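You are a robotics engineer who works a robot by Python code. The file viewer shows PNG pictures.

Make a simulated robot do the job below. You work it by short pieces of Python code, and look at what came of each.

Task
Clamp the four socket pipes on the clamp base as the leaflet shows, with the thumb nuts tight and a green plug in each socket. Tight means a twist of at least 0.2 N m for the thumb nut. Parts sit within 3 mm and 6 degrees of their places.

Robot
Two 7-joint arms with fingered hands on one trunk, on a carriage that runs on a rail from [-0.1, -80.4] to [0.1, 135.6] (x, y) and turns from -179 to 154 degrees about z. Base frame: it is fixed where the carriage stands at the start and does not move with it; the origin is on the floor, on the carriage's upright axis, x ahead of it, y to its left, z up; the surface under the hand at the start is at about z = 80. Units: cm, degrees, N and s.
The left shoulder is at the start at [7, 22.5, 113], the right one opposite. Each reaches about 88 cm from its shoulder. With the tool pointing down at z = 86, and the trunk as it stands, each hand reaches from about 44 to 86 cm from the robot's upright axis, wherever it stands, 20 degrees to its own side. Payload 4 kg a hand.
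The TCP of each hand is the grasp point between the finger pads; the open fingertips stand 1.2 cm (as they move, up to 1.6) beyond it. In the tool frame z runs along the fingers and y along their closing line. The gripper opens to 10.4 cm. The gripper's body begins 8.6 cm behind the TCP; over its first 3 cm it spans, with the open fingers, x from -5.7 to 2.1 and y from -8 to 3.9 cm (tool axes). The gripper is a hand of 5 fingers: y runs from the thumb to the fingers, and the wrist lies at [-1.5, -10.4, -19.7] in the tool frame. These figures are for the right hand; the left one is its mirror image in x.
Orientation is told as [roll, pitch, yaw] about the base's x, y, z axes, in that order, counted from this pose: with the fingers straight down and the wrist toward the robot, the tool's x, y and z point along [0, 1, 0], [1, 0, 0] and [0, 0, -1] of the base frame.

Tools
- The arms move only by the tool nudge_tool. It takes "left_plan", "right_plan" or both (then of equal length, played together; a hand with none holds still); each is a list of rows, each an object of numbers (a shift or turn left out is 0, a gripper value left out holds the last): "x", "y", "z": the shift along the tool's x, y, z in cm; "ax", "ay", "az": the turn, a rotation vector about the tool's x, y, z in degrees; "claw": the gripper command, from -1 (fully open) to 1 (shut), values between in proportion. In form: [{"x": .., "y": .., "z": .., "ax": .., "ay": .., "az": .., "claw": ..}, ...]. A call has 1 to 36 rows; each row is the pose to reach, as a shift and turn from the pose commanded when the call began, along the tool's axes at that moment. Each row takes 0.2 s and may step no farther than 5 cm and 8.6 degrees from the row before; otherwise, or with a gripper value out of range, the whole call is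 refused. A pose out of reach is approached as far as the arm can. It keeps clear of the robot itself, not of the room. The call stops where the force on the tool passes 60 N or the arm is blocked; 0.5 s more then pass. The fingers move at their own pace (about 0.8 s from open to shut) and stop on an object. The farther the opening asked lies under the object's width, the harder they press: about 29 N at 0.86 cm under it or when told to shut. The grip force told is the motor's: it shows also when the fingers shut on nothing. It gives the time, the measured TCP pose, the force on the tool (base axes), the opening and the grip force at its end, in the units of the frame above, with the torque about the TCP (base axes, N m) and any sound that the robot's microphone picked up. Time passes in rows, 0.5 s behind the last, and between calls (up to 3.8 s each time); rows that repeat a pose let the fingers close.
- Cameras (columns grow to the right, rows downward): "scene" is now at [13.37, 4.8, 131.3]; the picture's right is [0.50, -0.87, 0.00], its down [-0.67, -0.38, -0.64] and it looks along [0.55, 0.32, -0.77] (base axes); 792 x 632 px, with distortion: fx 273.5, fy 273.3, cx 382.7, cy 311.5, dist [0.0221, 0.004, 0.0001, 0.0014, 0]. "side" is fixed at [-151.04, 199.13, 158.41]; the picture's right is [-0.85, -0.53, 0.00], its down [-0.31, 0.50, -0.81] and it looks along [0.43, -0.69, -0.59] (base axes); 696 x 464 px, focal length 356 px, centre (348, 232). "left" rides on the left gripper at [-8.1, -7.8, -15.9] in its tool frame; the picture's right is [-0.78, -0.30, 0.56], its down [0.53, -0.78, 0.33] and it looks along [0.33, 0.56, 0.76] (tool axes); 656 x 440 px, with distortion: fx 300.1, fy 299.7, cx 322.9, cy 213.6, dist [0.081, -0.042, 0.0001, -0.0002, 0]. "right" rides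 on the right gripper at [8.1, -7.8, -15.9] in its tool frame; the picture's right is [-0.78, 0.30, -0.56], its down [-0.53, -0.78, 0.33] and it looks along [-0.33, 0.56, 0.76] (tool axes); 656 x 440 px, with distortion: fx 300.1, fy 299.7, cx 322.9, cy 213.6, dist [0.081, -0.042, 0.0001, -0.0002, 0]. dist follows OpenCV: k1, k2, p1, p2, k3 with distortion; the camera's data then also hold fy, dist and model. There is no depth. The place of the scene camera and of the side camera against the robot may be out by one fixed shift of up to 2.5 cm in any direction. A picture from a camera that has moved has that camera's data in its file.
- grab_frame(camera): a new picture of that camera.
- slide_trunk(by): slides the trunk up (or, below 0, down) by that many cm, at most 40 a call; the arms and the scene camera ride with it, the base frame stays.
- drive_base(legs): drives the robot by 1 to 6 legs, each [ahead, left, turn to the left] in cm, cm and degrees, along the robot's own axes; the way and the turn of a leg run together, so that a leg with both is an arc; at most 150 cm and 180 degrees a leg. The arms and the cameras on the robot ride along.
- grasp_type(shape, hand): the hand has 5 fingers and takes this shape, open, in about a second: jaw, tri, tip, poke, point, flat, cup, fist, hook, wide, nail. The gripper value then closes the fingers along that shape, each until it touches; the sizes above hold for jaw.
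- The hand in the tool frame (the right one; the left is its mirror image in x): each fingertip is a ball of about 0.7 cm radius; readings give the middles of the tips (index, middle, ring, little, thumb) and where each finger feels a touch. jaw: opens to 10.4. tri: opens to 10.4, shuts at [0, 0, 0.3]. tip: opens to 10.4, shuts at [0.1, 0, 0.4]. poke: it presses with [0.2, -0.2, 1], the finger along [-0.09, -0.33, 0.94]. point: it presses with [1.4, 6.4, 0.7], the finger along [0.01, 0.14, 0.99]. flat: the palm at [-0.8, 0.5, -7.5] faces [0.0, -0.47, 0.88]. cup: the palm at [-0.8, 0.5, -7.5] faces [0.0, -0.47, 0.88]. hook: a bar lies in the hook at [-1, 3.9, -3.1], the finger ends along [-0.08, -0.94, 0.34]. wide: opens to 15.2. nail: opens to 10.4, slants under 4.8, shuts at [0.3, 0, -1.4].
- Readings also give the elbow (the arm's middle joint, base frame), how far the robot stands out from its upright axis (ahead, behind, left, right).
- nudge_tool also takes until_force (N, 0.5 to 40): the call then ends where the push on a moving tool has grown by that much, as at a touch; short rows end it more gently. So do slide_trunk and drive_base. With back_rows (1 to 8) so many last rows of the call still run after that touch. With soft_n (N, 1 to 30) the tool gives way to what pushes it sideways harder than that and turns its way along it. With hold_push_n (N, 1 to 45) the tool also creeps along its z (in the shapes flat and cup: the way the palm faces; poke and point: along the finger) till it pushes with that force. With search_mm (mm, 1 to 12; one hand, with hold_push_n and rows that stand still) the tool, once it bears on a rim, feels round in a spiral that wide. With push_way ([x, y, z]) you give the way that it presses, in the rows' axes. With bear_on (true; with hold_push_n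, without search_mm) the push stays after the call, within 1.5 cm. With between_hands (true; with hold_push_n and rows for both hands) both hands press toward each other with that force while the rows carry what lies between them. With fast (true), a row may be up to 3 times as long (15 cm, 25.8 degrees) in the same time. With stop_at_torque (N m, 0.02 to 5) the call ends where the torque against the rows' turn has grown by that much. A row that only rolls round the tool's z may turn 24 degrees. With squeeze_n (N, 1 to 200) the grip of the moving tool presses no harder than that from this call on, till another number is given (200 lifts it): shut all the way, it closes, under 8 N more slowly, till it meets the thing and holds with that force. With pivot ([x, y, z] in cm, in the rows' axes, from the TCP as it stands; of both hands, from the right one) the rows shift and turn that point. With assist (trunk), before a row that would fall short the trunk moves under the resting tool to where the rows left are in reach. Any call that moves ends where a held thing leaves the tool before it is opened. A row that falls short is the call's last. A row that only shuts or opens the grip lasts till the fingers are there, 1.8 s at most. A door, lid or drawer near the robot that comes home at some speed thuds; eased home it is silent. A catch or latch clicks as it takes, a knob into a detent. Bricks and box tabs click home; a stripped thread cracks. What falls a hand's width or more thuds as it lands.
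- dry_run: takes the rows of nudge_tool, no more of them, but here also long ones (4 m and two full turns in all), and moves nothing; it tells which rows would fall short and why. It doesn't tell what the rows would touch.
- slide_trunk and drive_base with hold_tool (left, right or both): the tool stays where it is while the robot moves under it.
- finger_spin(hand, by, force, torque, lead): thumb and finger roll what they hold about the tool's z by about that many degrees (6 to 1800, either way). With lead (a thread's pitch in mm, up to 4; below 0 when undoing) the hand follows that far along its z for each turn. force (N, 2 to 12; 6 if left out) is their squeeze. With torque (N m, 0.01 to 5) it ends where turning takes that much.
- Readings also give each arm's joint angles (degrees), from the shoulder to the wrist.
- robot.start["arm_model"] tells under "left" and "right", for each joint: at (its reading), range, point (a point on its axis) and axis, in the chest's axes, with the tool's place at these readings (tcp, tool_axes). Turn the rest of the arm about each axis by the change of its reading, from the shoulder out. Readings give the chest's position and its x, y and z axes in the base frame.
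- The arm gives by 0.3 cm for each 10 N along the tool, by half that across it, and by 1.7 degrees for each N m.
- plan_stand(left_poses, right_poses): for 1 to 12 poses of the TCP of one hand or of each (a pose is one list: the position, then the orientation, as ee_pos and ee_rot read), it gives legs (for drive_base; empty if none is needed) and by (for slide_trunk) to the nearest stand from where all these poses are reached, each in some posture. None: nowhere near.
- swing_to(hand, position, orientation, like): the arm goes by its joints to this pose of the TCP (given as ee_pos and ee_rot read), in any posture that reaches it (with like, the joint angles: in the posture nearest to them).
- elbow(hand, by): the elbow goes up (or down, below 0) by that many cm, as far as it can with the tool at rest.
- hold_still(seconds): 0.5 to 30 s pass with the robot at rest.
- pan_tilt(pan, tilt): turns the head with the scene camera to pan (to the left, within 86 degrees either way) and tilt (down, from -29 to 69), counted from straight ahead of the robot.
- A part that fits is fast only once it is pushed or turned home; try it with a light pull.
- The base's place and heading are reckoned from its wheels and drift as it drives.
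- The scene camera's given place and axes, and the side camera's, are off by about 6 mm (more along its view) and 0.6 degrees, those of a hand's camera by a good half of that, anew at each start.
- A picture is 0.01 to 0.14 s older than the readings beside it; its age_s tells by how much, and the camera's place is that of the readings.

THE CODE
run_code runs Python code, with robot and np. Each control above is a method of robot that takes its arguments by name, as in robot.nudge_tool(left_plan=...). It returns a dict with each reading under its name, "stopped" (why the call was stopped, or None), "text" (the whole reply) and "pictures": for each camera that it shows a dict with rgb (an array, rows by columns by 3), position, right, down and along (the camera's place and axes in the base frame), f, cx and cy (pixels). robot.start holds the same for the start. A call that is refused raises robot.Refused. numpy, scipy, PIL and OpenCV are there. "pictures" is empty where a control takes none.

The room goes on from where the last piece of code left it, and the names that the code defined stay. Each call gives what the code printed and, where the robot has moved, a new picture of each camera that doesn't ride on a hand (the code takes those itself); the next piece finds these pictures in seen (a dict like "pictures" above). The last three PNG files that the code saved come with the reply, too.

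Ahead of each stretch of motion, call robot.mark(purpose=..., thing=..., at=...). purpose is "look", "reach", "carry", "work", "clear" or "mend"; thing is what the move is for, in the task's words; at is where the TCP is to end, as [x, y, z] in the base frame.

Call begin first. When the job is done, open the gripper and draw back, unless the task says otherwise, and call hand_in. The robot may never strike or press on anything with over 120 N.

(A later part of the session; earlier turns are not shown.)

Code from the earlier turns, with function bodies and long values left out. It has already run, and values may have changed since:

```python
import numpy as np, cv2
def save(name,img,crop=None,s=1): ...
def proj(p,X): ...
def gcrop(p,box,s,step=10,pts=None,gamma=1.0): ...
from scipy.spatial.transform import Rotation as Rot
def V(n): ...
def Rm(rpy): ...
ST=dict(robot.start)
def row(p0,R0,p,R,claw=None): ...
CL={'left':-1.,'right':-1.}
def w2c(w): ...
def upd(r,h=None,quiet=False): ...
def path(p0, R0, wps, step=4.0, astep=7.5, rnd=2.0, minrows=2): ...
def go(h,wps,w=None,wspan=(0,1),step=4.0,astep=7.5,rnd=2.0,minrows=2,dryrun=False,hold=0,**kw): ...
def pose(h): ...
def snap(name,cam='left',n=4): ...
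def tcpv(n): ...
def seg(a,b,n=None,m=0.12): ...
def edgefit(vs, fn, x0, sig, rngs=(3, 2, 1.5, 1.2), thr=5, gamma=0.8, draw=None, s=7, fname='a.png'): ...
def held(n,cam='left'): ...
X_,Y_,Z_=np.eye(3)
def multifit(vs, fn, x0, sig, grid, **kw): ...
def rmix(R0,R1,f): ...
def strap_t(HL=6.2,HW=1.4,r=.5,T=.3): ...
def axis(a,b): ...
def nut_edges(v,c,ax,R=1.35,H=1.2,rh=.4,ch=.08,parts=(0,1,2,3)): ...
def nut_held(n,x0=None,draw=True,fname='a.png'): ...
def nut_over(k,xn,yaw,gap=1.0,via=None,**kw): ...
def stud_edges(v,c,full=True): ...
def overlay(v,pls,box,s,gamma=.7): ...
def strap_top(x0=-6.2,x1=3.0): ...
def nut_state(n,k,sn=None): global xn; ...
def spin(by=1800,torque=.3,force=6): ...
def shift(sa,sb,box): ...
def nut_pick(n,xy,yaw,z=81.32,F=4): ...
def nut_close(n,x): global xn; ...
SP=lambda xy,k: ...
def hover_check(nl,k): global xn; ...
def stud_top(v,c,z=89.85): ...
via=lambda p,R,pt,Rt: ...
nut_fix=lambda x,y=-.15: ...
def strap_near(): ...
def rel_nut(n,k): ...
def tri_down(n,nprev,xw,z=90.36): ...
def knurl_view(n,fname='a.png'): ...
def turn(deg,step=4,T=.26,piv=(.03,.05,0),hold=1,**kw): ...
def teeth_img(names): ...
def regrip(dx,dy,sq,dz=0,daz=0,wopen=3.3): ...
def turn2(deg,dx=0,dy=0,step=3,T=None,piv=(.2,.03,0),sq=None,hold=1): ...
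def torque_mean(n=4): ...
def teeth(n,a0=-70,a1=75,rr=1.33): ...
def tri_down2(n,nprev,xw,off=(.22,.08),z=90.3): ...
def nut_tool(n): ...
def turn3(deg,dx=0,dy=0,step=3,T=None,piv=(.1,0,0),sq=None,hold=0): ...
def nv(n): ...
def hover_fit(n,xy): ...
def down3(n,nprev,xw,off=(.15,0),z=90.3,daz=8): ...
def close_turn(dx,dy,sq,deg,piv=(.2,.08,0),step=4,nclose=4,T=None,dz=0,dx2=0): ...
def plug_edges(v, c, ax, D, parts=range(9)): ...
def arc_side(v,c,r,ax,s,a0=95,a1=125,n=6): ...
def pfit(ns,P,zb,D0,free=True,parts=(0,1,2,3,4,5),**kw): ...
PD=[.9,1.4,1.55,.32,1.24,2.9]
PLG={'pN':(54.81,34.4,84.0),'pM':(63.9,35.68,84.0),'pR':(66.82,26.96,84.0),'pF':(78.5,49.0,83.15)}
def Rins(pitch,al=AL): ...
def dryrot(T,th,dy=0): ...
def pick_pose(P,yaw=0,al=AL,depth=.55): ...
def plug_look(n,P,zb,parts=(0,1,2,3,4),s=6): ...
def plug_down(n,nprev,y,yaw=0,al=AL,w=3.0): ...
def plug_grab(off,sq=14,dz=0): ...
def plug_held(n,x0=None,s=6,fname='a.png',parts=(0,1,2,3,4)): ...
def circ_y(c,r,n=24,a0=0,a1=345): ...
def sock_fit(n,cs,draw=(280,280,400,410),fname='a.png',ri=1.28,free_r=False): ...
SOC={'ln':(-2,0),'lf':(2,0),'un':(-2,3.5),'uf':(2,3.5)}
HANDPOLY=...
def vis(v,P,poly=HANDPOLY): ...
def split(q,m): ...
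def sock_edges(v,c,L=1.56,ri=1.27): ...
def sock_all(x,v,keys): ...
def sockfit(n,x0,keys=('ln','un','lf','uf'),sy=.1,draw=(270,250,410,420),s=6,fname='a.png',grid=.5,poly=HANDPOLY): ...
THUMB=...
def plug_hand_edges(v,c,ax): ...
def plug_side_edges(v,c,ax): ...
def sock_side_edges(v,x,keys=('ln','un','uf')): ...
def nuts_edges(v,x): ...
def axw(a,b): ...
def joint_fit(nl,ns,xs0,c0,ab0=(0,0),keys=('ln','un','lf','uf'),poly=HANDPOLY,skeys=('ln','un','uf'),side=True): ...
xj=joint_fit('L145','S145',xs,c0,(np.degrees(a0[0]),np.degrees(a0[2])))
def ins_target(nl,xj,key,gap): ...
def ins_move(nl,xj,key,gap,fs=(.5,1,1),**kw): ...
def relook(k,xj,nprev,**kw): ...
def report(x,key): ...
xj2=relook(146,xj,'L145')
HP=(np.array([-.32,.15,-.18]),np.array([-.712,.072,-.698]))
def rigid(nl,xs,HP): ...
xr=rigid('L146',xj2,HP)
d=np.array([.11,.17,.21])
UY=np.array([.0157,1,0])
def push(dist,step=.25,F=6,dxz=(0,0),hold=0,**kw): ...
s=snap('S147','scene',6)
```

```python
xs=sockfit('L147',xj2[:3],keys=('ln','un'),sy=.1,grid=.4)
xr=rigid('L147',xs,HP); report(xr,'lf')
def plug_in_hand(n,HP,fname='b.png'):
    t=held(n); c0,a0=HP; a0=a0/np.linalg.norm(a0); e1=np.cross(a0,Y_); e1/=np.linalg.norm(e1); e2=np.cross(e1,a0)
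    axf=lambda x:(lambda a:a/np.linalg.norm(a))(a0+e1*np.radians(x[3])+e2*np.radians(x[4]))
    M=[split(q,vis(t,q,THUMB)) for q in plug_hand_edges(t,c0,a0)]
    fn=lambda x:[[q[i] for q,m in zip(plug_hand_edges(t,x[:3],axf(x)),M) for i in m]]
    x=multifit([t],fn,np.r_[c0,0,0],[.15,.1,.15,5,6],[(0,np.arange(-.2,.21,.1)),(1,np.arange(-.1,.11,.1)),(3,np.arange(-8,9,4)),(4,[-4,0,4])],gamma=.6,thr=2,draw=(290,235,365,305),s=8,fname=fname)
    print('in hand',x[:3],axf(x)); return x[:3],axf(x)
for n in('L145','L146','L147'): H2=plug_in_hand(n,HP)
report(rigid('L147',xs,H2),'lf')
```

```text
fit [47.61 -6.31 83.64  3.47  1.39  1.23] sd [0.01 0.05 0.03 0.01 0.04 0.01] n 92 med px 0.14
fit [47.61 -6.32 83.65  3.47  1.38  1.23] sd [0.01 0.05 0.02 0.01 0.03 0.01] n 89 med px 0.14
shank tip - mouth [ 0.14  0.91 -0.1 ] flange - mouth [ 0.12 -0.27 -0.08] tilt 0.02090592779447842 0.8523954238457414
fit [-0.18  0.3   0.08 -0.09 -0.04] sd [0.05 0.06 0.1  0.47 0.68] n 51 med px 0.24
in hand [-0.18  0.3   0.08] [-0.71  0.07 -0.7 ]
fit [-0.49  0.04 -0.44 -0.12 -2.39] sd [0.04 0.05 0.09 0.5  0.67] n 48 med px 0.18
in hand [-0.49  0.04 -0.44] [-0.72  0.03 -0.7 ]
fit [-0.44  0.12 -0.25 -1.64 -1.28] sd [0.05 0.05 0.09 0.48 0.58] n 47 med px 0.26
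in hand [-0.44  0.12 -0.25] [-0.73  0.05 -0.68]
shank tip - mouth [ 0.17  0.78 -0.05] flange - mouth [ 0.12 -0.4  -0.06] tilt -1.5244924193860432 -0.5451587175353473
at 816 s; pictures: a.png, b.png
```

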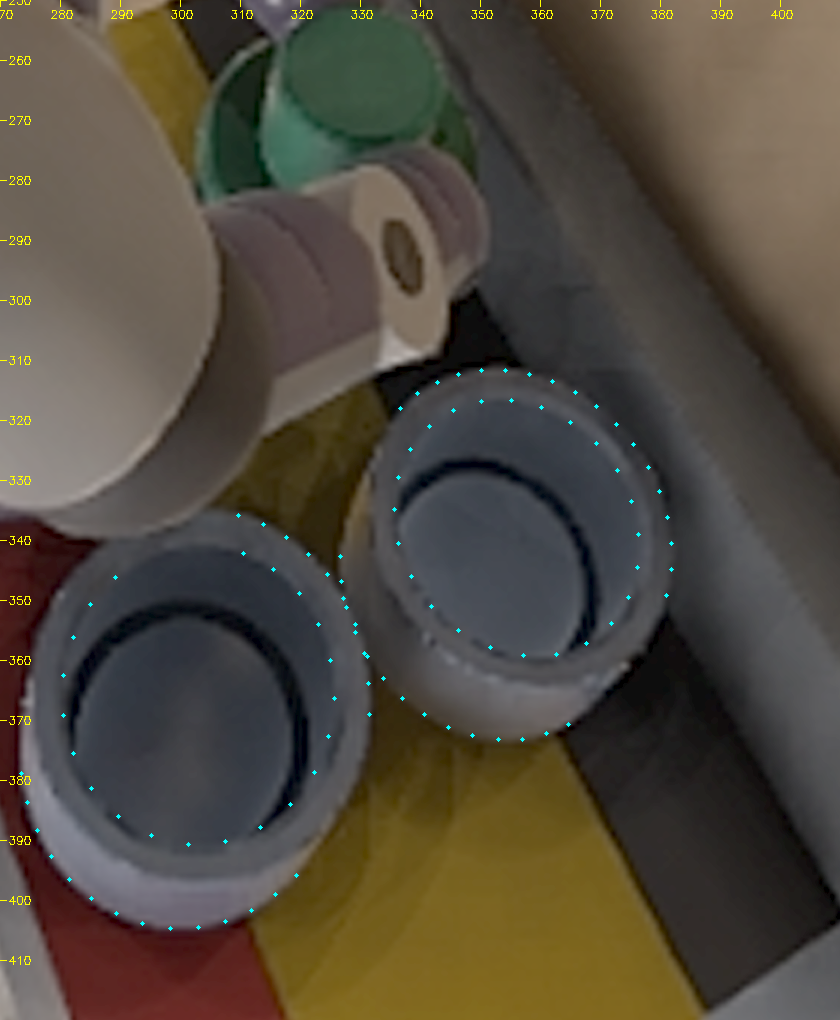

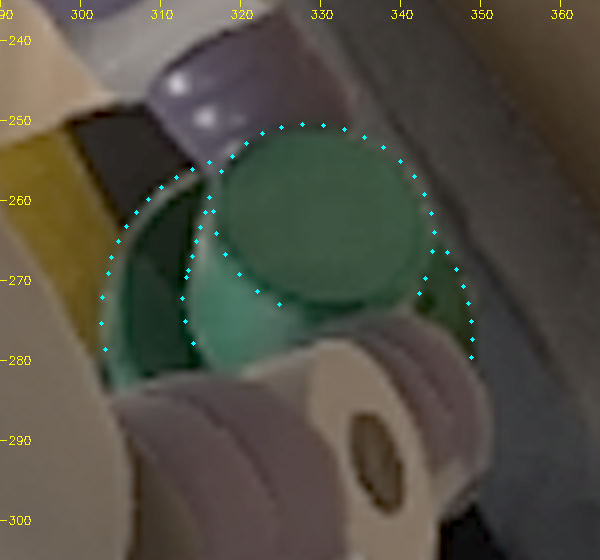

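```python
def press(F,n=7,**kw):
    p0,R0=pose('left'); w=R0.T@UY
    r=upd(robot.nudge_tool(left_plan=[dict(x=0)]*n,hold_push_n=F,push_way=[float(a) for a in w],**kw),'left')
    print([l for l in r['text'].split('\n') if not l.startswith(('right','left_','clock','chest','head','stands','robot x','trunk','left joints'))],r.get('left_mean force'),[r['left_fingertips'][i] for i in(0,4)],r.get('left_touch'))
    p1,_=pose('left'); print('moved',p1-p0); return r
def look2(k,box=(350,280,410,370)):
    snap('L%d'%k,n=8); s=snap('S%d'%k,'scene',6)
    save('a.png',np.hstack([gcrop(V('L%d'%k),(270,230,400,410),5,gamma=.55),gcrop(s,box,10,gamma=.7)]))
    print('base shift px',shift('S145','S%d'%k,(272,320,310,372)),'bar',shift('S145','S%d'%k,(540,335,650,362)))
r=press(8)
look2(148)
```

```text
t 817.6 stop: None | pos [49.66, -7.12, 83.41] rot [42.5, 9.9, -5.5] F [-0.9, -8.0, -3.9] T [-0.06, 0.02, -0.04] w 1.6 grip 14.4
['heard: snap'] [-0.73, -3.31, -1.58] [[-0.1, 1.29, 0.34], [-0.18, -1.49, 0.2]] [[0.15, 1.1, 0.77], None, None, None, [-0.01, -1.22, 0.58]]
moved [ 0.01  0.92 -0.2 ]
base shift px [-0.57  0.65] bar [-0.49  0.34]
at 818 s; pictures: scene, side, a.png
```

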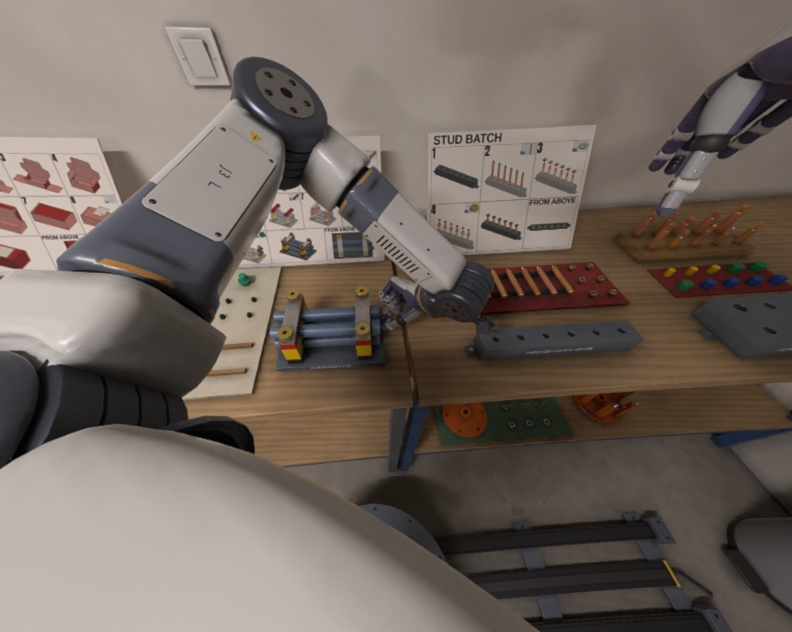

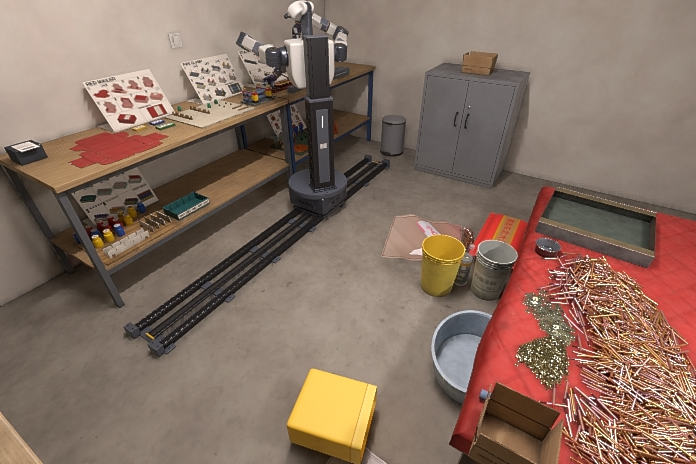

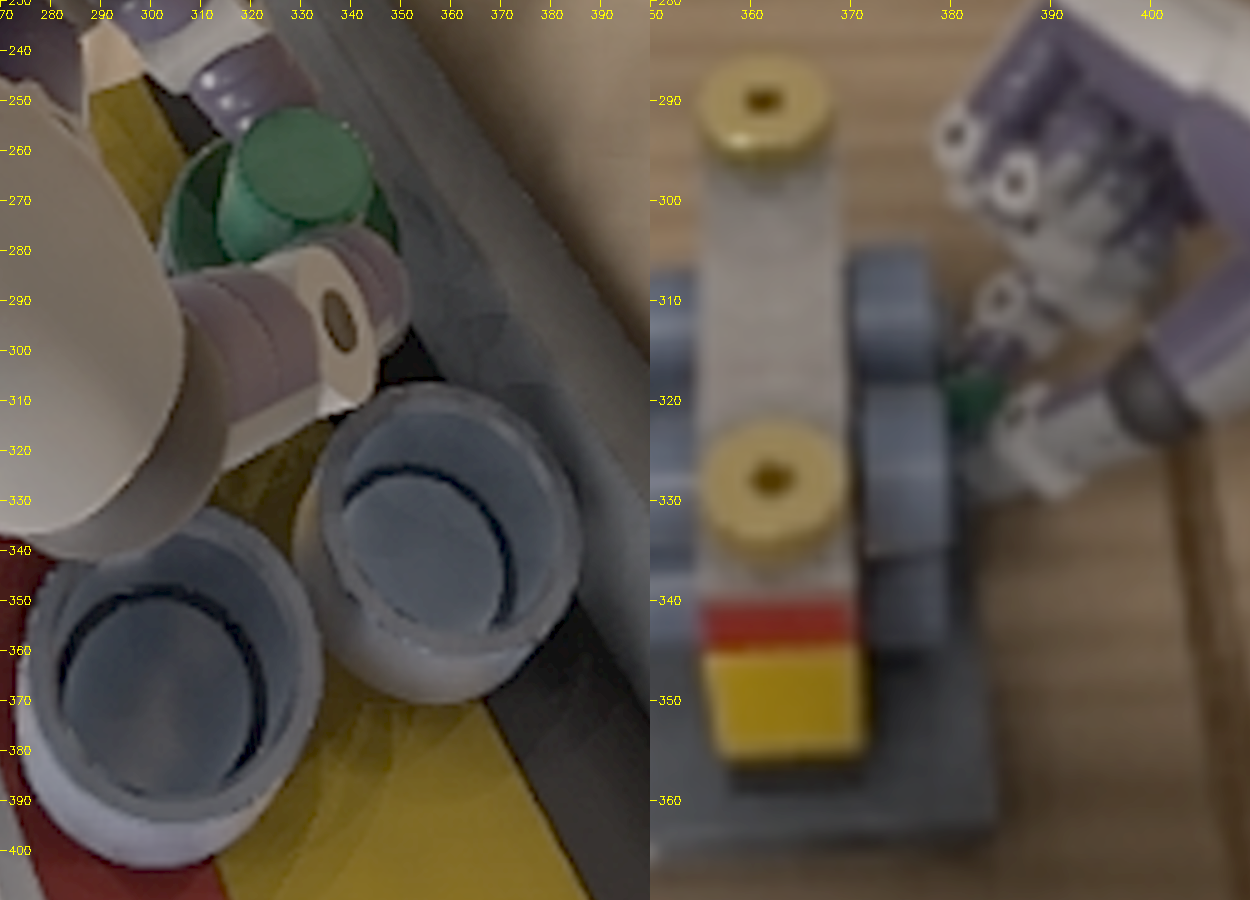

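```python
def plug_release(w=2.5):
    p0,R0=pose('left')
    rows=[row(p0,R0,p0+d,R0,w2c(w)) for d in(-UY*.25,-UY*.4,-UY*.9,-UY*1.9+[0,0,.3],-UY*3+[0,0,1.5],-UY*3.6+[0,0,4])]
    r=upd(robot.nudge_tool(left_plan=rows,until_force=12),'left'); CL['left']=w2c(w)
    print([l for l in r['text'].split('\n') if 'heard' in l]); return r
robot.mark(purpose='clear',thing='green plug',at=[49.6,-10.7,87.4])
r=plug_release()
look2(149)
```

```text
t 820.7 stop: None | pos [49.53, -10.53, 87.57] rot [42.8, 9.8, -5.2] F [-0.2, -0.1, 0.7] T [0.01, 0.0, -0.02] w 2.62 grip 0.1
[]
base shift px [0.16 0.48] bar [-0.52  0.43]
at 821 s; pictures: scene, side, a.png
```

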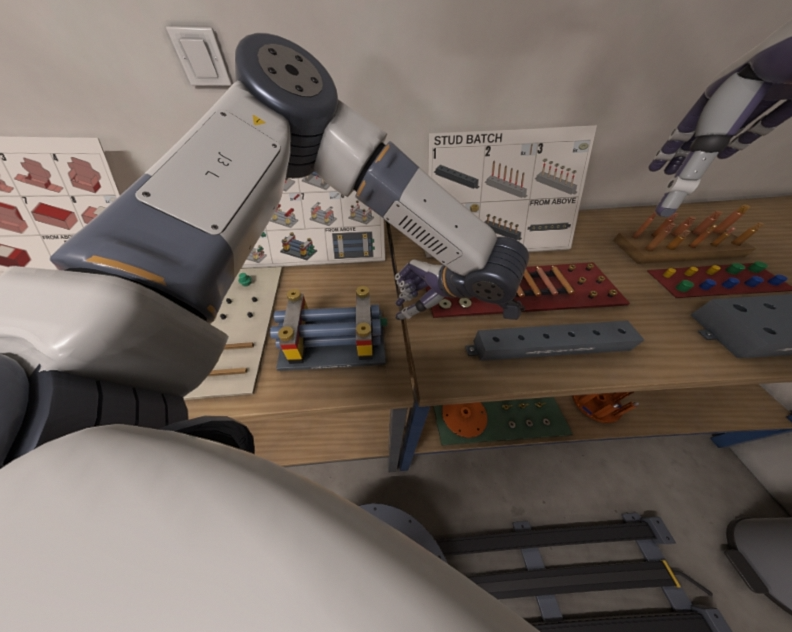

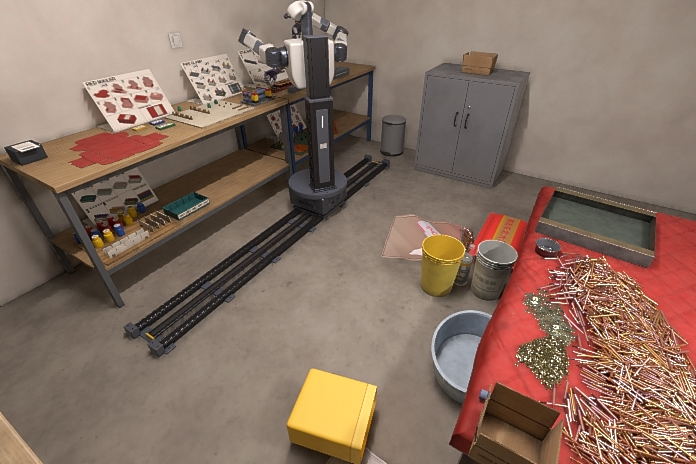

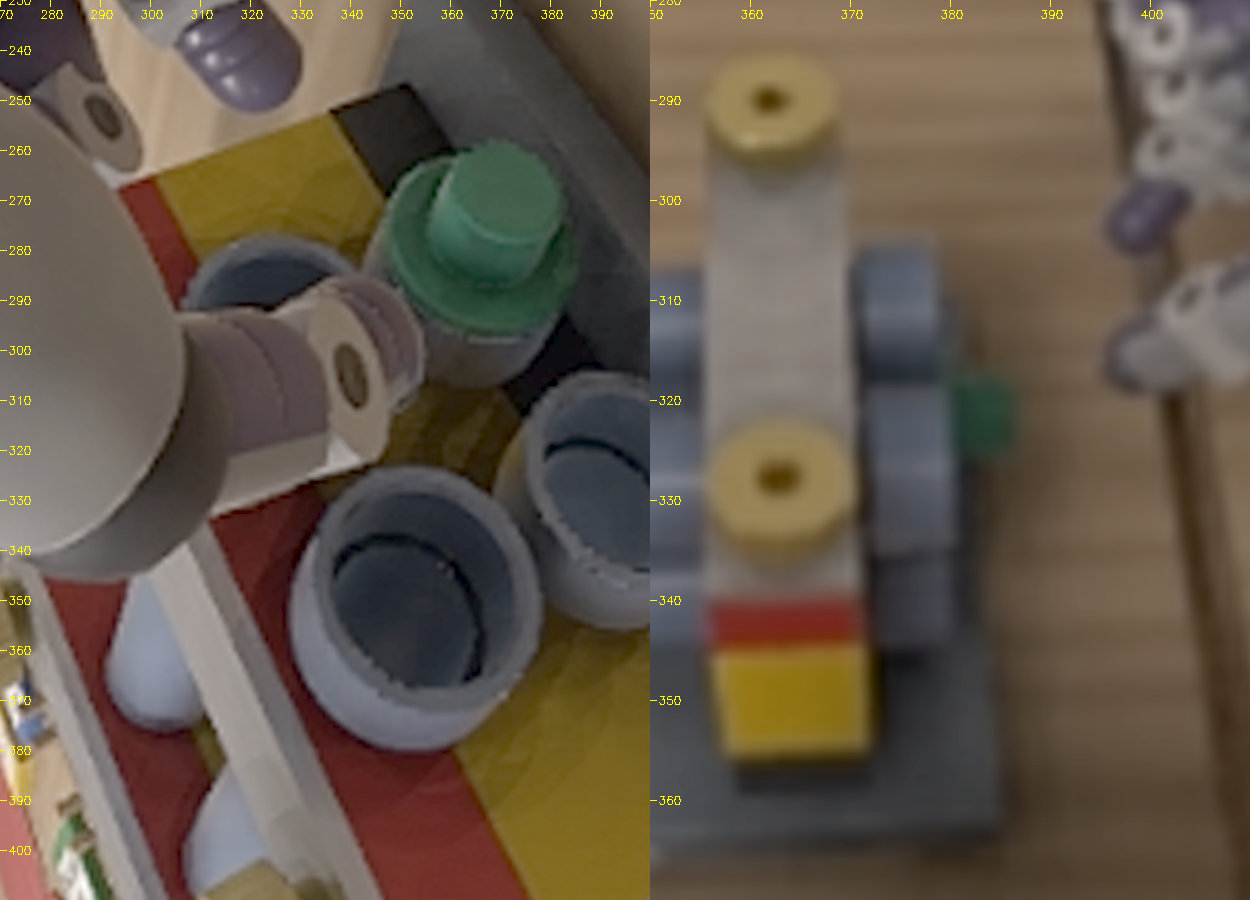

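```python
def seated(n,xs0,key,keys,draw=(290,240,420,400)):
    xs=sockfit(n,xs0,keys=keys,sy=.1,grid=.4,fname='b.png'); v=V(n)
    m=xs[:3]+[SOC[key][0],-.0157*SOC[key][0],SOC[key][1]]
    fn=lambda x:[plug_hand_edges(v,m+axw(-.9,0)*(PD[1]+PD[3])+x[:3],axw(x[3],x[4]))]
    x=edgefit([v],fn,[0,0,0,-.9,0],[.03,.3,.03,3,3],rngs=(3,2,1.5),gamma=.6,thr=2,draw=draw,s=5,fname='b.png'); print('gap',-x[1]); return x
seated('L149',xj2[:3],'lf',('ln','un'))
robot.mark(purpose='reach',thing='green plug',at=[63.8,35.7,83.6])
pp,Rp=pick_pose(np.array(PLG['pM'])+[-.1,-.2,0])
W=[[51,-11,95.5,35,7,-3],[58,12,97,-5,0,0],(pp+[-.5,-1.5,8],Rp),(pp+[0,0,3.2],Rp)]
go('left',W,rnd=4,dryrun=True)
r=go('left',W,w=3.6,wspan=(0,.5),rnd=4,hold=1)
y=plug_look('L150',PLG['pM'],81.1)
```

```text
fit [47.41 -6.52 83.76  3.43  1.38  1.22] sd [0.02 0.09 0.06 0.02 0.04 0.01] n 104 med px 0.19
fit [47.41 -6.56 83.78  3.42  1.36  1.22] sd [0.01 0.06 0.04 0.01 0.03 0.01] n 104 med px 0.18
fit [-0.01  0.4  -0.22 -2.11  0.68] sd [0.03 0.06 0.04 0.47 0.77] n 85 med px 0.28
gap -0.40028530893973263
17 rows every row is in reach
left fingertips at the last pose, as now bent (base frame): [[66.1, 35.4, 86.2], [63.7, 39.4, 89.4], [63.4, 41.2, 88.9], [63.3, 42.5, 88.7], [62.0, 35.4, 86.4]]
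t 824.5 stop: None | pos [64.16, 35.52, 86.42] rot [-42.2, 0.0, -0.1] F [0.1, -0.1, -0.2] T [0.02, 0.03, -0.02] w 3.37 grip 0.0
[64.1  35.42 86.58] [-42.18  -0.02  -0.27] [139.8, 133.2, -116.8, 83.9, 100.2, -65.2, -0.9]
fit [63.72 35.69 84.  ] sd [0.02 0.01 0.03] n 28 med px 0.25
in tool [ 1.93 -0.38  1.73]
at 824 s; pictures: scene, side, b.png, a.png
```

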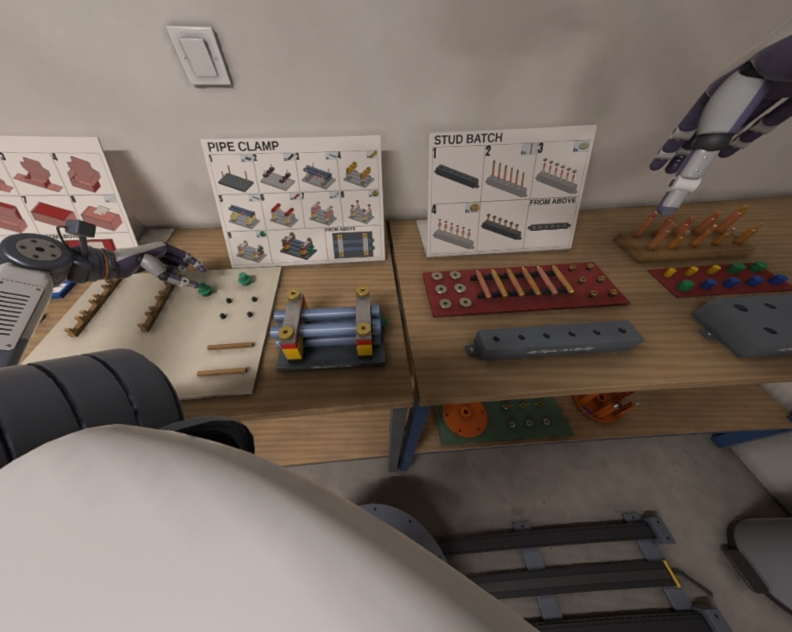

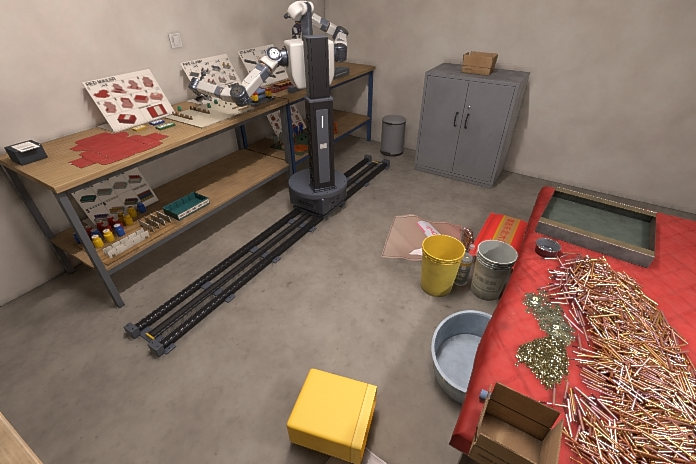

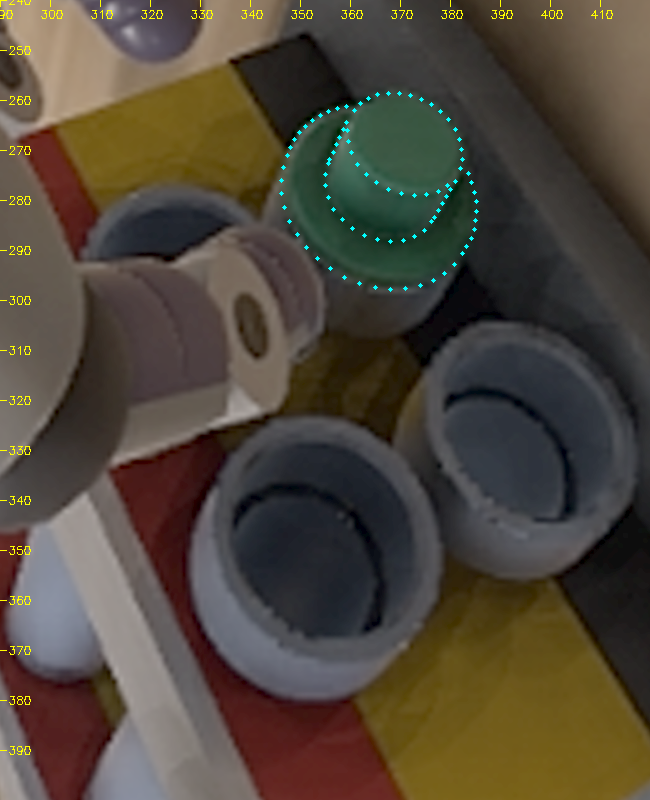

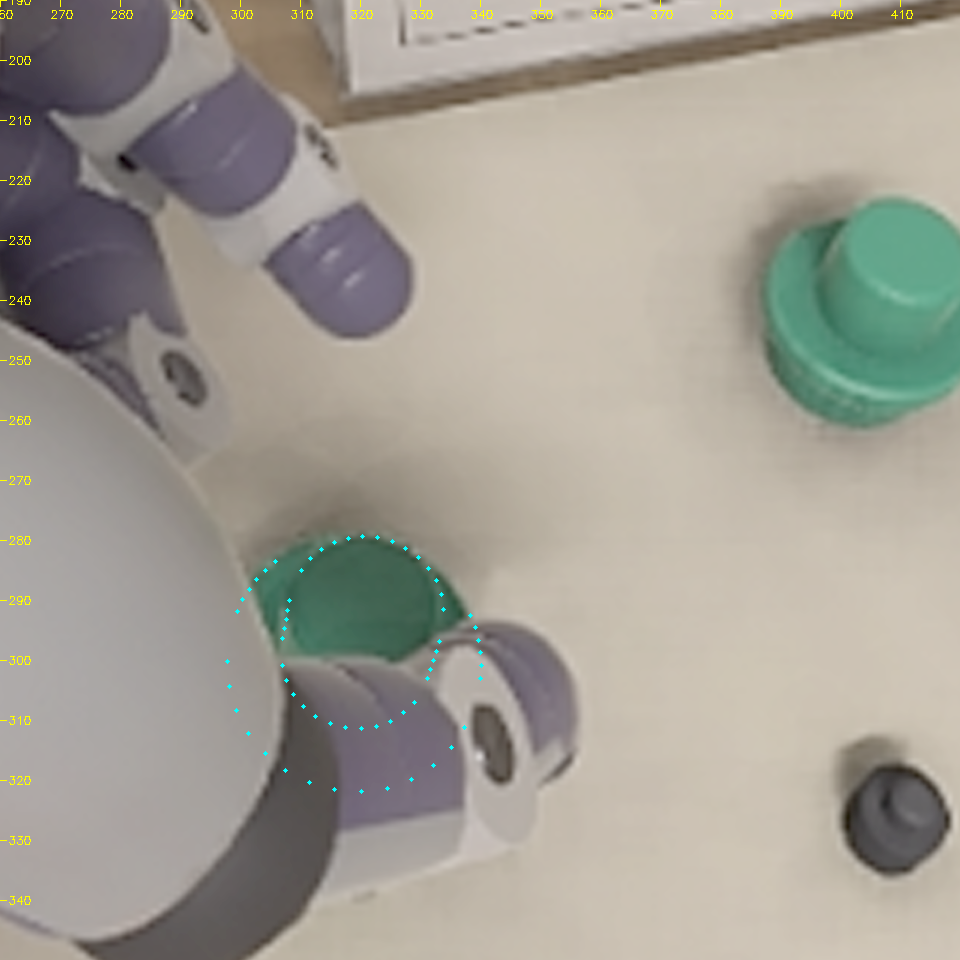

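```python
print(ST['left_elbow'],ST['left_joint angles'],ST['chest position'])
sd=robot.grab_frame(camera='side')['pictures']['side']; save('a.png',gcrop(sd,(170,30,330,140),7,gamma=.8))
```

```text
[22.67, 43.4, 96.4] [139.8, 133.2, -116.8, 83.9, 100.2, -65.2, -0.9] [-0.01, -0.01, 113.66]
at 824 s; pictures: a.png
```

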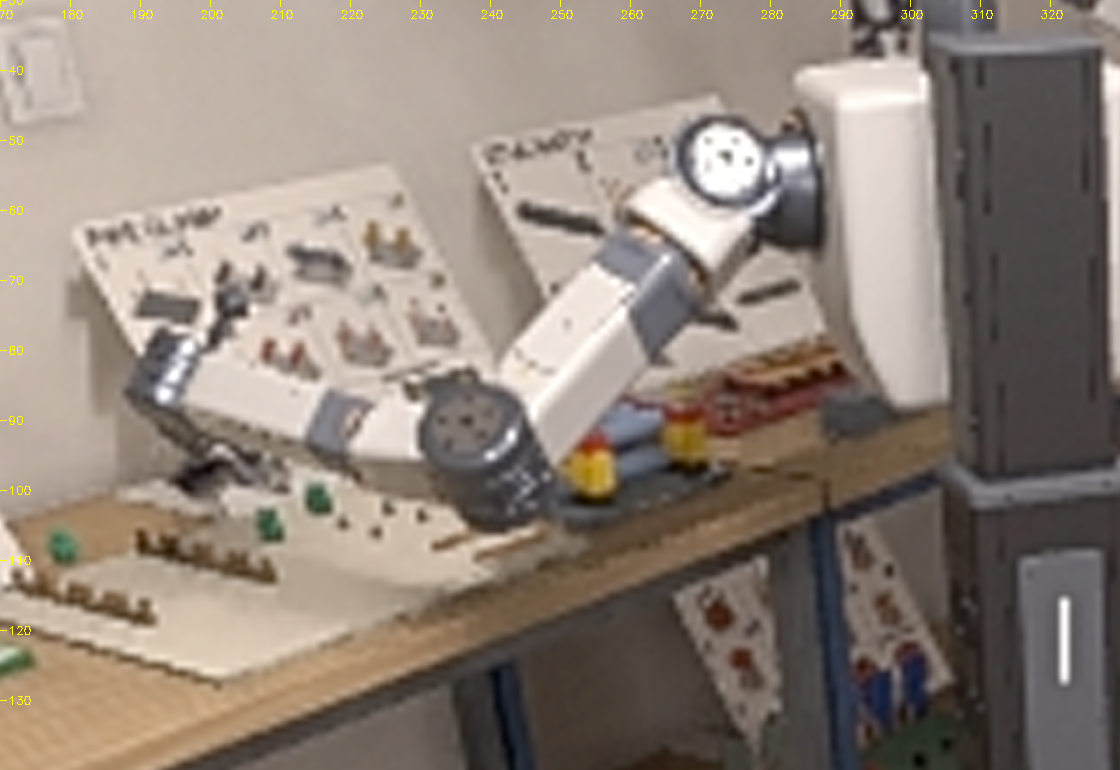

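```python
y2,off=plug_down('L151','L150',y+[0,0,.05])
```

```text
t 826.2 stop: None | pos [63.86, 35.99, 83.41] rot [-42.1, -0.1, -0.1] F [0.1, 0.4, -0.3] T [-0.01, 0.0, 0.0] w 2.91 grip 0.0
None
[63.7  35.93 83.52] [-42.08   0.    -0.11] [141.0, 134.8, -119.5, 81.4, 100.5, -63.9, -5.1]
fit [63.87 35.62 83.81] sd [0.03 0.03 0.08] n 61 med px 0.21
in tool [-0.42  0.17 -0.01]
off [ 0.17 -0.15 -0.2 ]
at 826 s; pictures: scene, side, a.png
```

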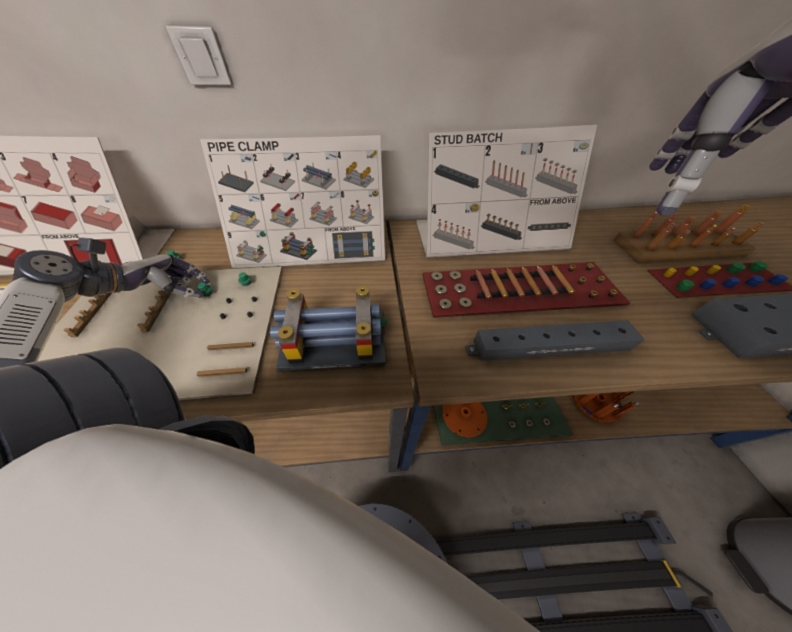

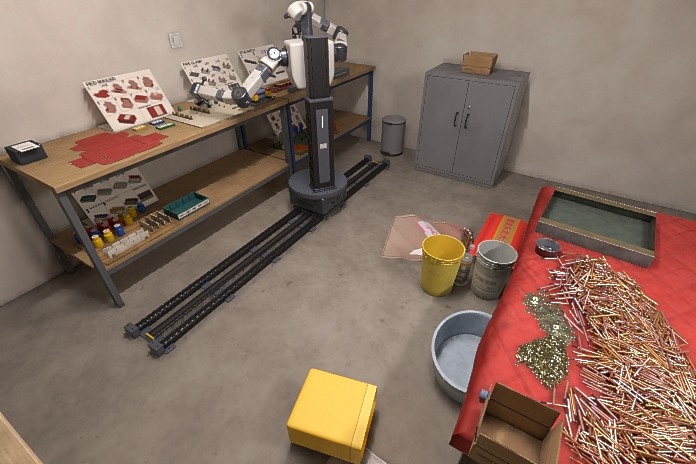

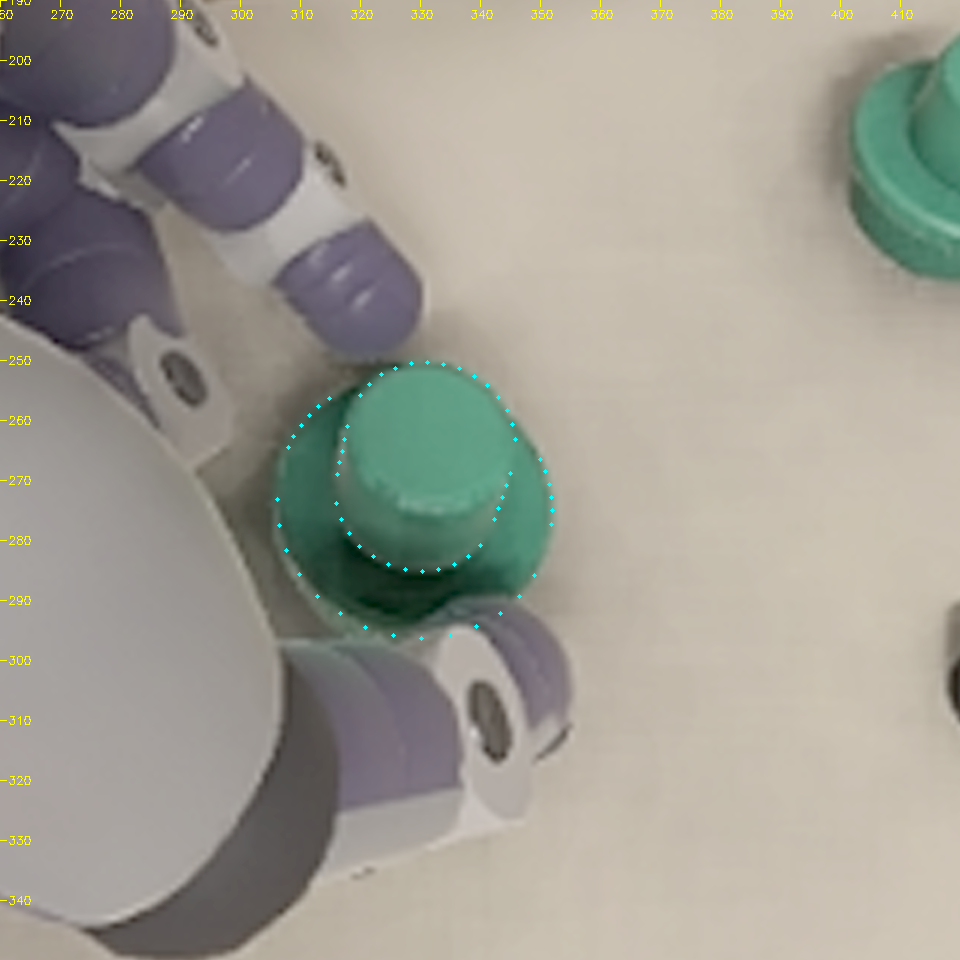

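```python
r=plug_grab([.12,-.12],dz=.08)
robot.mark(purpose='carry',thing='green plug',at=[45.5,-7.6,83.5])
Ri=Rot.from_euler('z',-2.5,degrees=True).as_matrix()@Rins(10,45)
def carry(tgt,Ri,via=((58,14,97,-5,0,0),),run=True):
    p0,R0=pose('left')
    W=[(p0+[0,0,3.5],R0),(p0+[-1.5,-3,9],R0),*[list(v) for v in via],[tgt[0]+1.5,-11.3,96,33,7,-2],(np.array(tgt,float),Ri)]
    pts=path(p0,R0,[(t[0],t[1]) if isinstance(t,tuple) else (t[:3],Rm(t[3:])) for t in W],4.0,7.5,3,2)
    txt=robot.dry_run(left_plan=[row(p0,R0,p,R) for p,R,u in pts])['text'].split('\n')[0]; print(len(pts),txt)
    if run and txt.startswith('every'): return go('left',W,rnd=3,hold=1)
r=carry([45.5,-10.6,83.9],Ri)
look2(152); print(ST['left_joint angles'],ST['left_elbow'],ST['left_touch'])
```

```text
t 828.0 stop: None | pos [63.93, 35.96, 83.54] rot [-42.1, -0.1, -0.2] F [-0.6, 0.7, 0.6] T [0.0, -0.05, -0.01] w 1.27 grip 13.7
[[-0.12, 1.24, 0.43], [0.18, -1.61, 0.31]] [[0.1, 0.93, 0.62], None, None, None, [0.28, -1.22, 0.37]]
19 every row is in reach
t 832.5 stop: None | pos [45.46, -10.62, 83.81] rot [44.8, 10.1, -2.5] F [-0.2, -0.4, 0.0] T [-0.02, -0.02, 0.01] w 1.32 grip 14.2
base shift px [0.24 0.53] bar [-1.18  0.59]
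[100.3, 13.5, -125.9, 104.0, 83.3, -103.0, 101.8] [49.58, 0.35, 118.73] [[0.05, 0.9, 0.51], None, None, None, [0.11, -1.3, 0.64]]
at 832 s; pictures: scene, side, a.png
```

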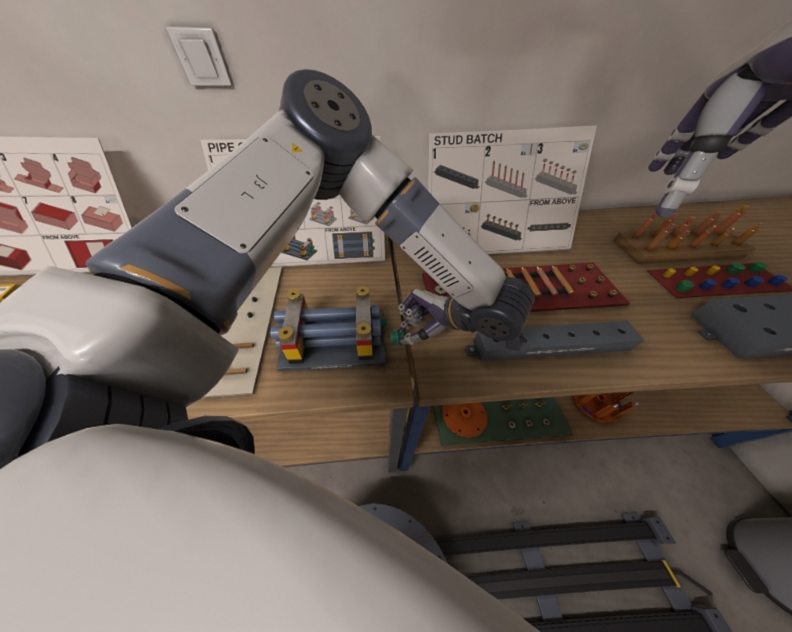

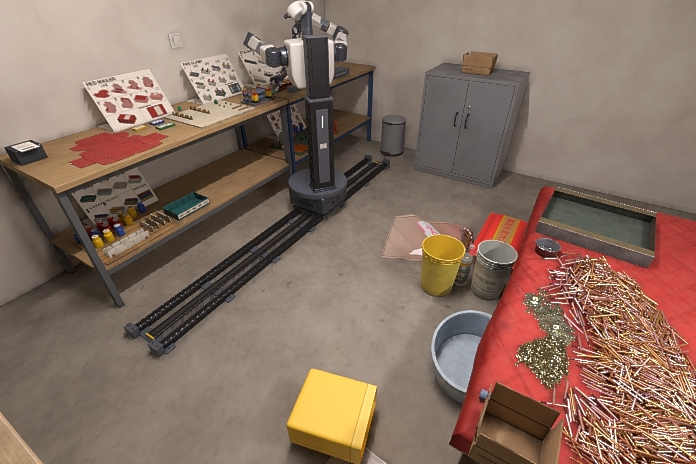

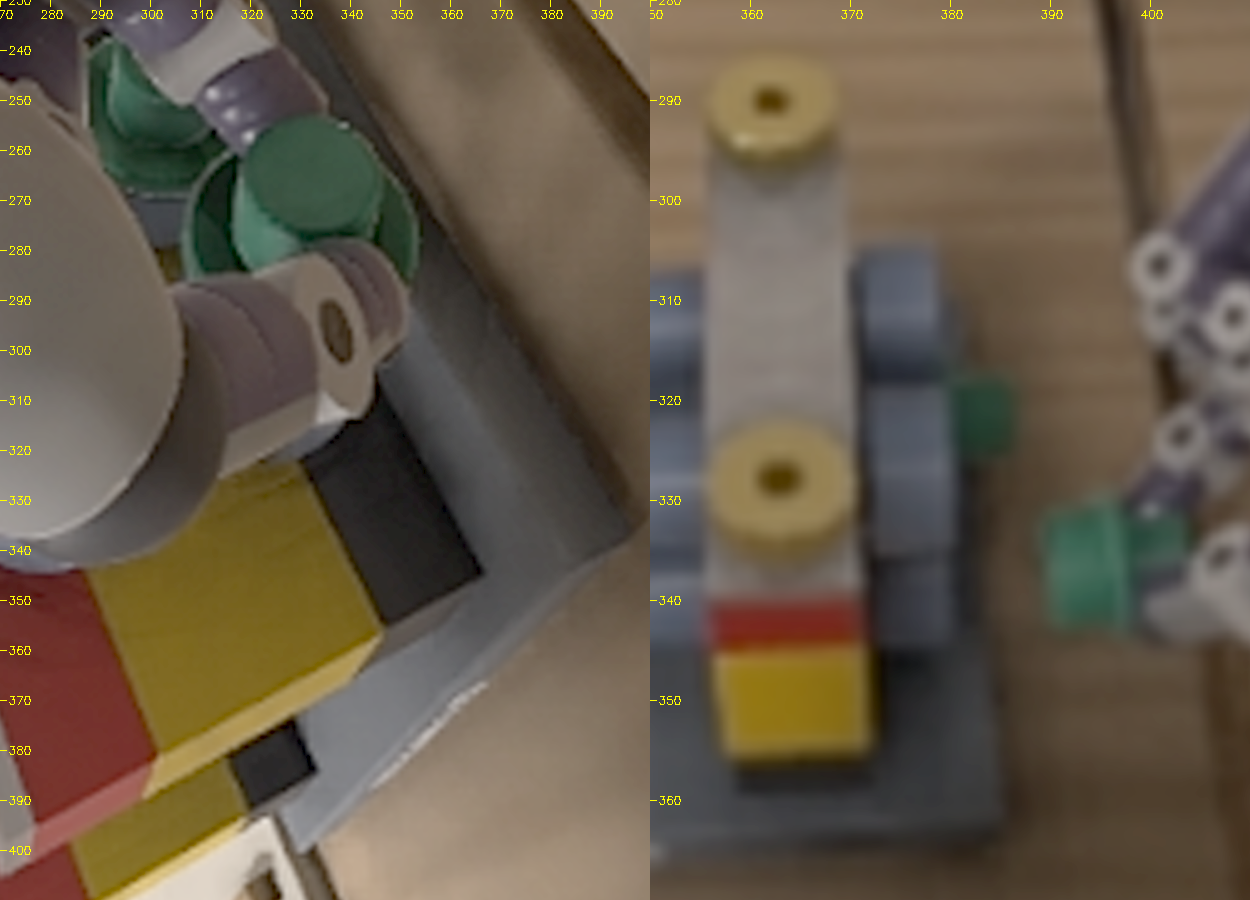

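```python
Rzb=Rot.from_euler('z',-.9,degrees=True).as_matrix()
def face_edges(x,F):
    a,yf,z0,z1,z2,z3,W=F; o=np.array(x[:3]); T=lambda q:o+np.array(q)@Rzb.T
    E=[seg((-a,yf,z0),(-a,yf,z1),6),seg((-a,yf,z1),(-a,yf,z2),12),seg((-a,yf,z2),(-a,yf,z3),6),
       seg((-a,yf,z0),(-3.6,yf,z0),8),seg((-a,yf,z1),(-3.9,yf,z1),8),seg((-a,yf,z2),(-3.9,yf,z2),8),
       seg((-a,yf+W,z1),(-a,yf+W,z2),10),
       seg((-a,yf+13.95,z0),(-a,yf+13.95,z1),6),seg((-a,yf+13.95,z1),(-a,yf+13.95,z2),10)]
    return [T(q) for q in E]
v=V('L145'); F0=[6.2,1.9,-1.75,0,3.5,5.3,2.4]
save('a.png',np.hstack([overlay(v,[face_edges(xj,F0)],(280,330,460,440),5,gamma=.55)]))
v=V('L152'); save('b.png',overlay(v,[face_edges(xj,F0)],(250,290,410,440),5,gamma=.55))
```

```text
at 832 s; pictures: a.png, b.png
```

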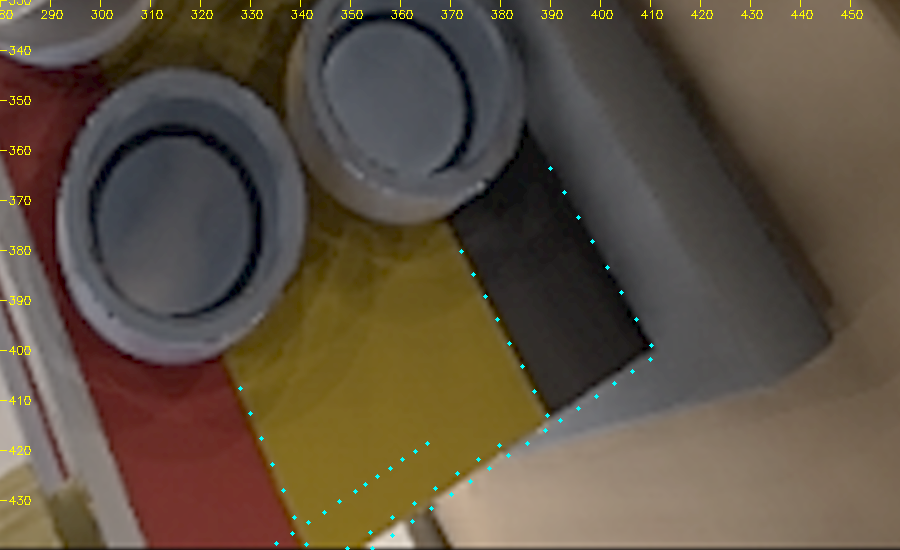

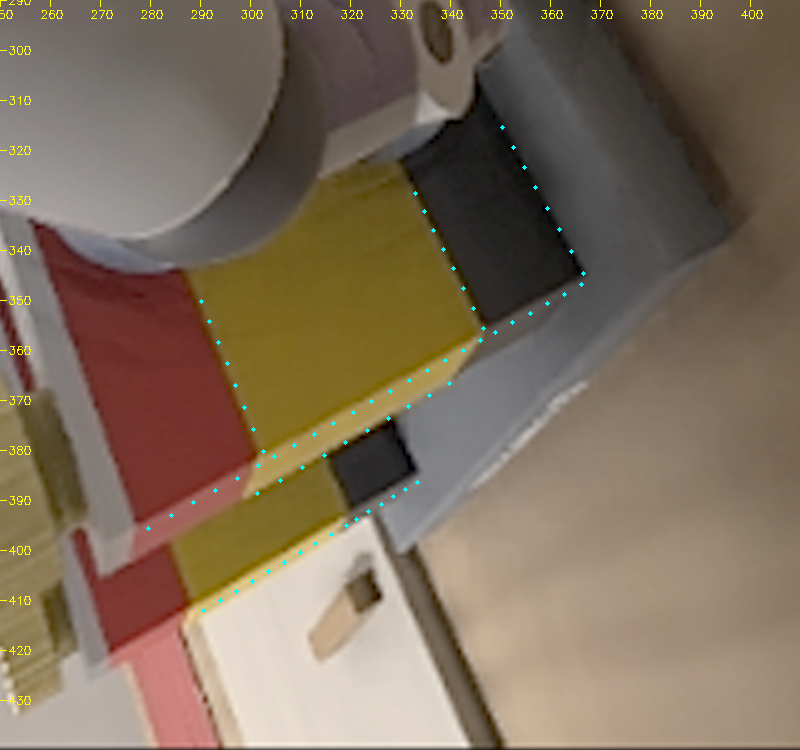

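```python
v=V('L145')
f=edgefit([v],lambda f:[[face_edges(xj,[f[0],1.9,f[1],f[2],f[3],5.3,2.4])[i] for i in(0,1,3,4,5)]],[6.15,-1.75,0,3.5],[.1]*4,rngs=(2,1.5,1.2),gamma=.6,thr=2)
FF=[f[0],1.9,f[1],f[2],f[3],5.3,2.4]
THUMB2=THUMB+np.array([0,1.5],np.float32)
def joint2(nl,ns,xs0,HP,skeys=('ln','un','uf'),fidx=(0,1,2,3,4,5),keys=(),thumb=THUMB2,poly=HANDPOLY,side=True):
    v=V(nl); s=V(ns); p,R=tcpv(nl)
    g=np.arange(-.5,.51,.1)
    xs=multifit([v],lambda y:[[face_edges(y,FF)[i] for i in fidx]],xs0[:3],[.3,.03,.3],[(0,g),(2,g)],gamma=.6,thr=2) if fidx else np.array(xs0[:3])
    g=np.arange(-1,1.01,.1)
    xn=multifit([s],lambda y:[nuts_edges(s,y)],xs[:3]+[0,0,.1],[.5,.5,.02],[(0,g),(1,g)],thr=3); d0=xn-xs[:3]-[0,.1,0]
    full=lambda x:np.r_[x[:3],3.5,1.45,1.23]
    MS=[split(q,vis(v,q,poly)) for q in sock_all(full(xs),v,keys)] if keys else []
    c0=p+R@HP[0]; a0=R@HP[1]; ab0=(np.degrees(np.arctan(a0[0]/-a0[1])),np.degrees(np.arctan(a0[2]/-a0[1])))
    MPg=[split(q,vis(v,q,thumb)) for q in plug_hand_edges(v,np.array(c0),axw(*ab0))]
    ray_=(c0-v['position']); ray_/=np.linalg.norm(ray_)
    # depth of the plug along the hand camera's ray from the scene picture
    c0=c0+ray_*multifit([s],lambda t:[plug_side_edges(s,c0+ray_*t[0]+d0,axw(*ab0))],[0.],[.3],[(0,np.arange(-.4,.41,.05))],gamma=.6,thr=2)[0]
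    def fn(x):
        c=x[3:6]; ax=axw(x[6],x[7]); d=x[8:11]
        A=[face_edges(x,FF)[i] for i in fidx]+[q[i] for q,m in zip(sock_all(full(x),v,keys),MS) for i in m]+[q[i] for q,m in zip(plug_hand_edges(v,c,ax),MPg) for i in m]
        B=nuts_edges(s,x[:3]+d+[0,.1,0])+sock_side_edges(s,x[:3]+d,skeys)+(plug_side_edges(s,c+d,ax) if side else [])
        return [A,B]
    x0=np.r_[xs[:3],c0,ab0,d0]
    x=edgefit([v,s],fn,x0,[.3,.1,.3,.3,.3,.3,6,6,.3,.3,.2],rngs=(2,1.5,1.2,1.2),gamma=.6,thr=2)
    A,B=fn(x); Us=proj(s,np.vstack(B))
    im1=overlay(v,[A],(270,230,400,410),5,gamma=.55); b=(int(Us[:,0].min())-8,int(Us[:,1].min())-8,int(Us[:,0].max())+18,int(Us[:,1].max())+12); im2=overlay(s,[B],b,11)
    H=max(im1.shape[0],im2.shape[0]); save('a.png',np.hstack([np.pad(i,((0,H-i.shape[0]),(0,0),(0,0))) for i in(im1,im2)]))
    H2=(R.T@(x[3:6]-p),R.T@axw(*x[6:8])); print('in hand',H2); return x,H2
THUMB=THUMB2
H0=plug_in_hand('L152',(np.array([-.45,.05,-.18]),np.array([-.68,0,-.73])))
xj3,HP2=joint2('L152','S152',xj,H0); report(xj3,'ln')
```

```text
fit [ 6.13 -1.79  0.01  3.53] sd [0.01 0.01 0.01 0.01] n 37 med px 0.12
fit [-0.47 -0.05 -0.19  2.83  6.78] sd [0.04 0.04 0.07 0.5  0.63] n 57 med px 0.30
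in hand [-0.47 -0.05 -0.19] [-0.64  0.12 -0.76]
fit [47.52 -6.33 83.45] sd [0.01 0.06 0.02] n 48 med px 0.13
fit [47.74 -6.   83.55] sd [0.02 0.02 0.02] n 113 med px 0.26
fit [-0.47] sd [0.05] n 23 med px 0.30
fit [ 47.52  -6.33  83.45  45.2  -11.36  83.88   6.14   1.84   0.19   0.23
   0.1 ] sd [0.01 0.05 0.01 0.03 0.05 0.03 0.67 0.73 0.08 0.05 0.09] n 274 med px 0.24
in hand (array([-0.62, -0.2 , -0.49]), array([-0.66,  0.14, -0.74]))
shank tip - mouth [-0.63 -2.18  0.34] flange - mouth [-0.5  -3.35  0.37] tilt 7.04474817237127 1.8400442043140226
at 832 s; pictures: b.png, a.png
```

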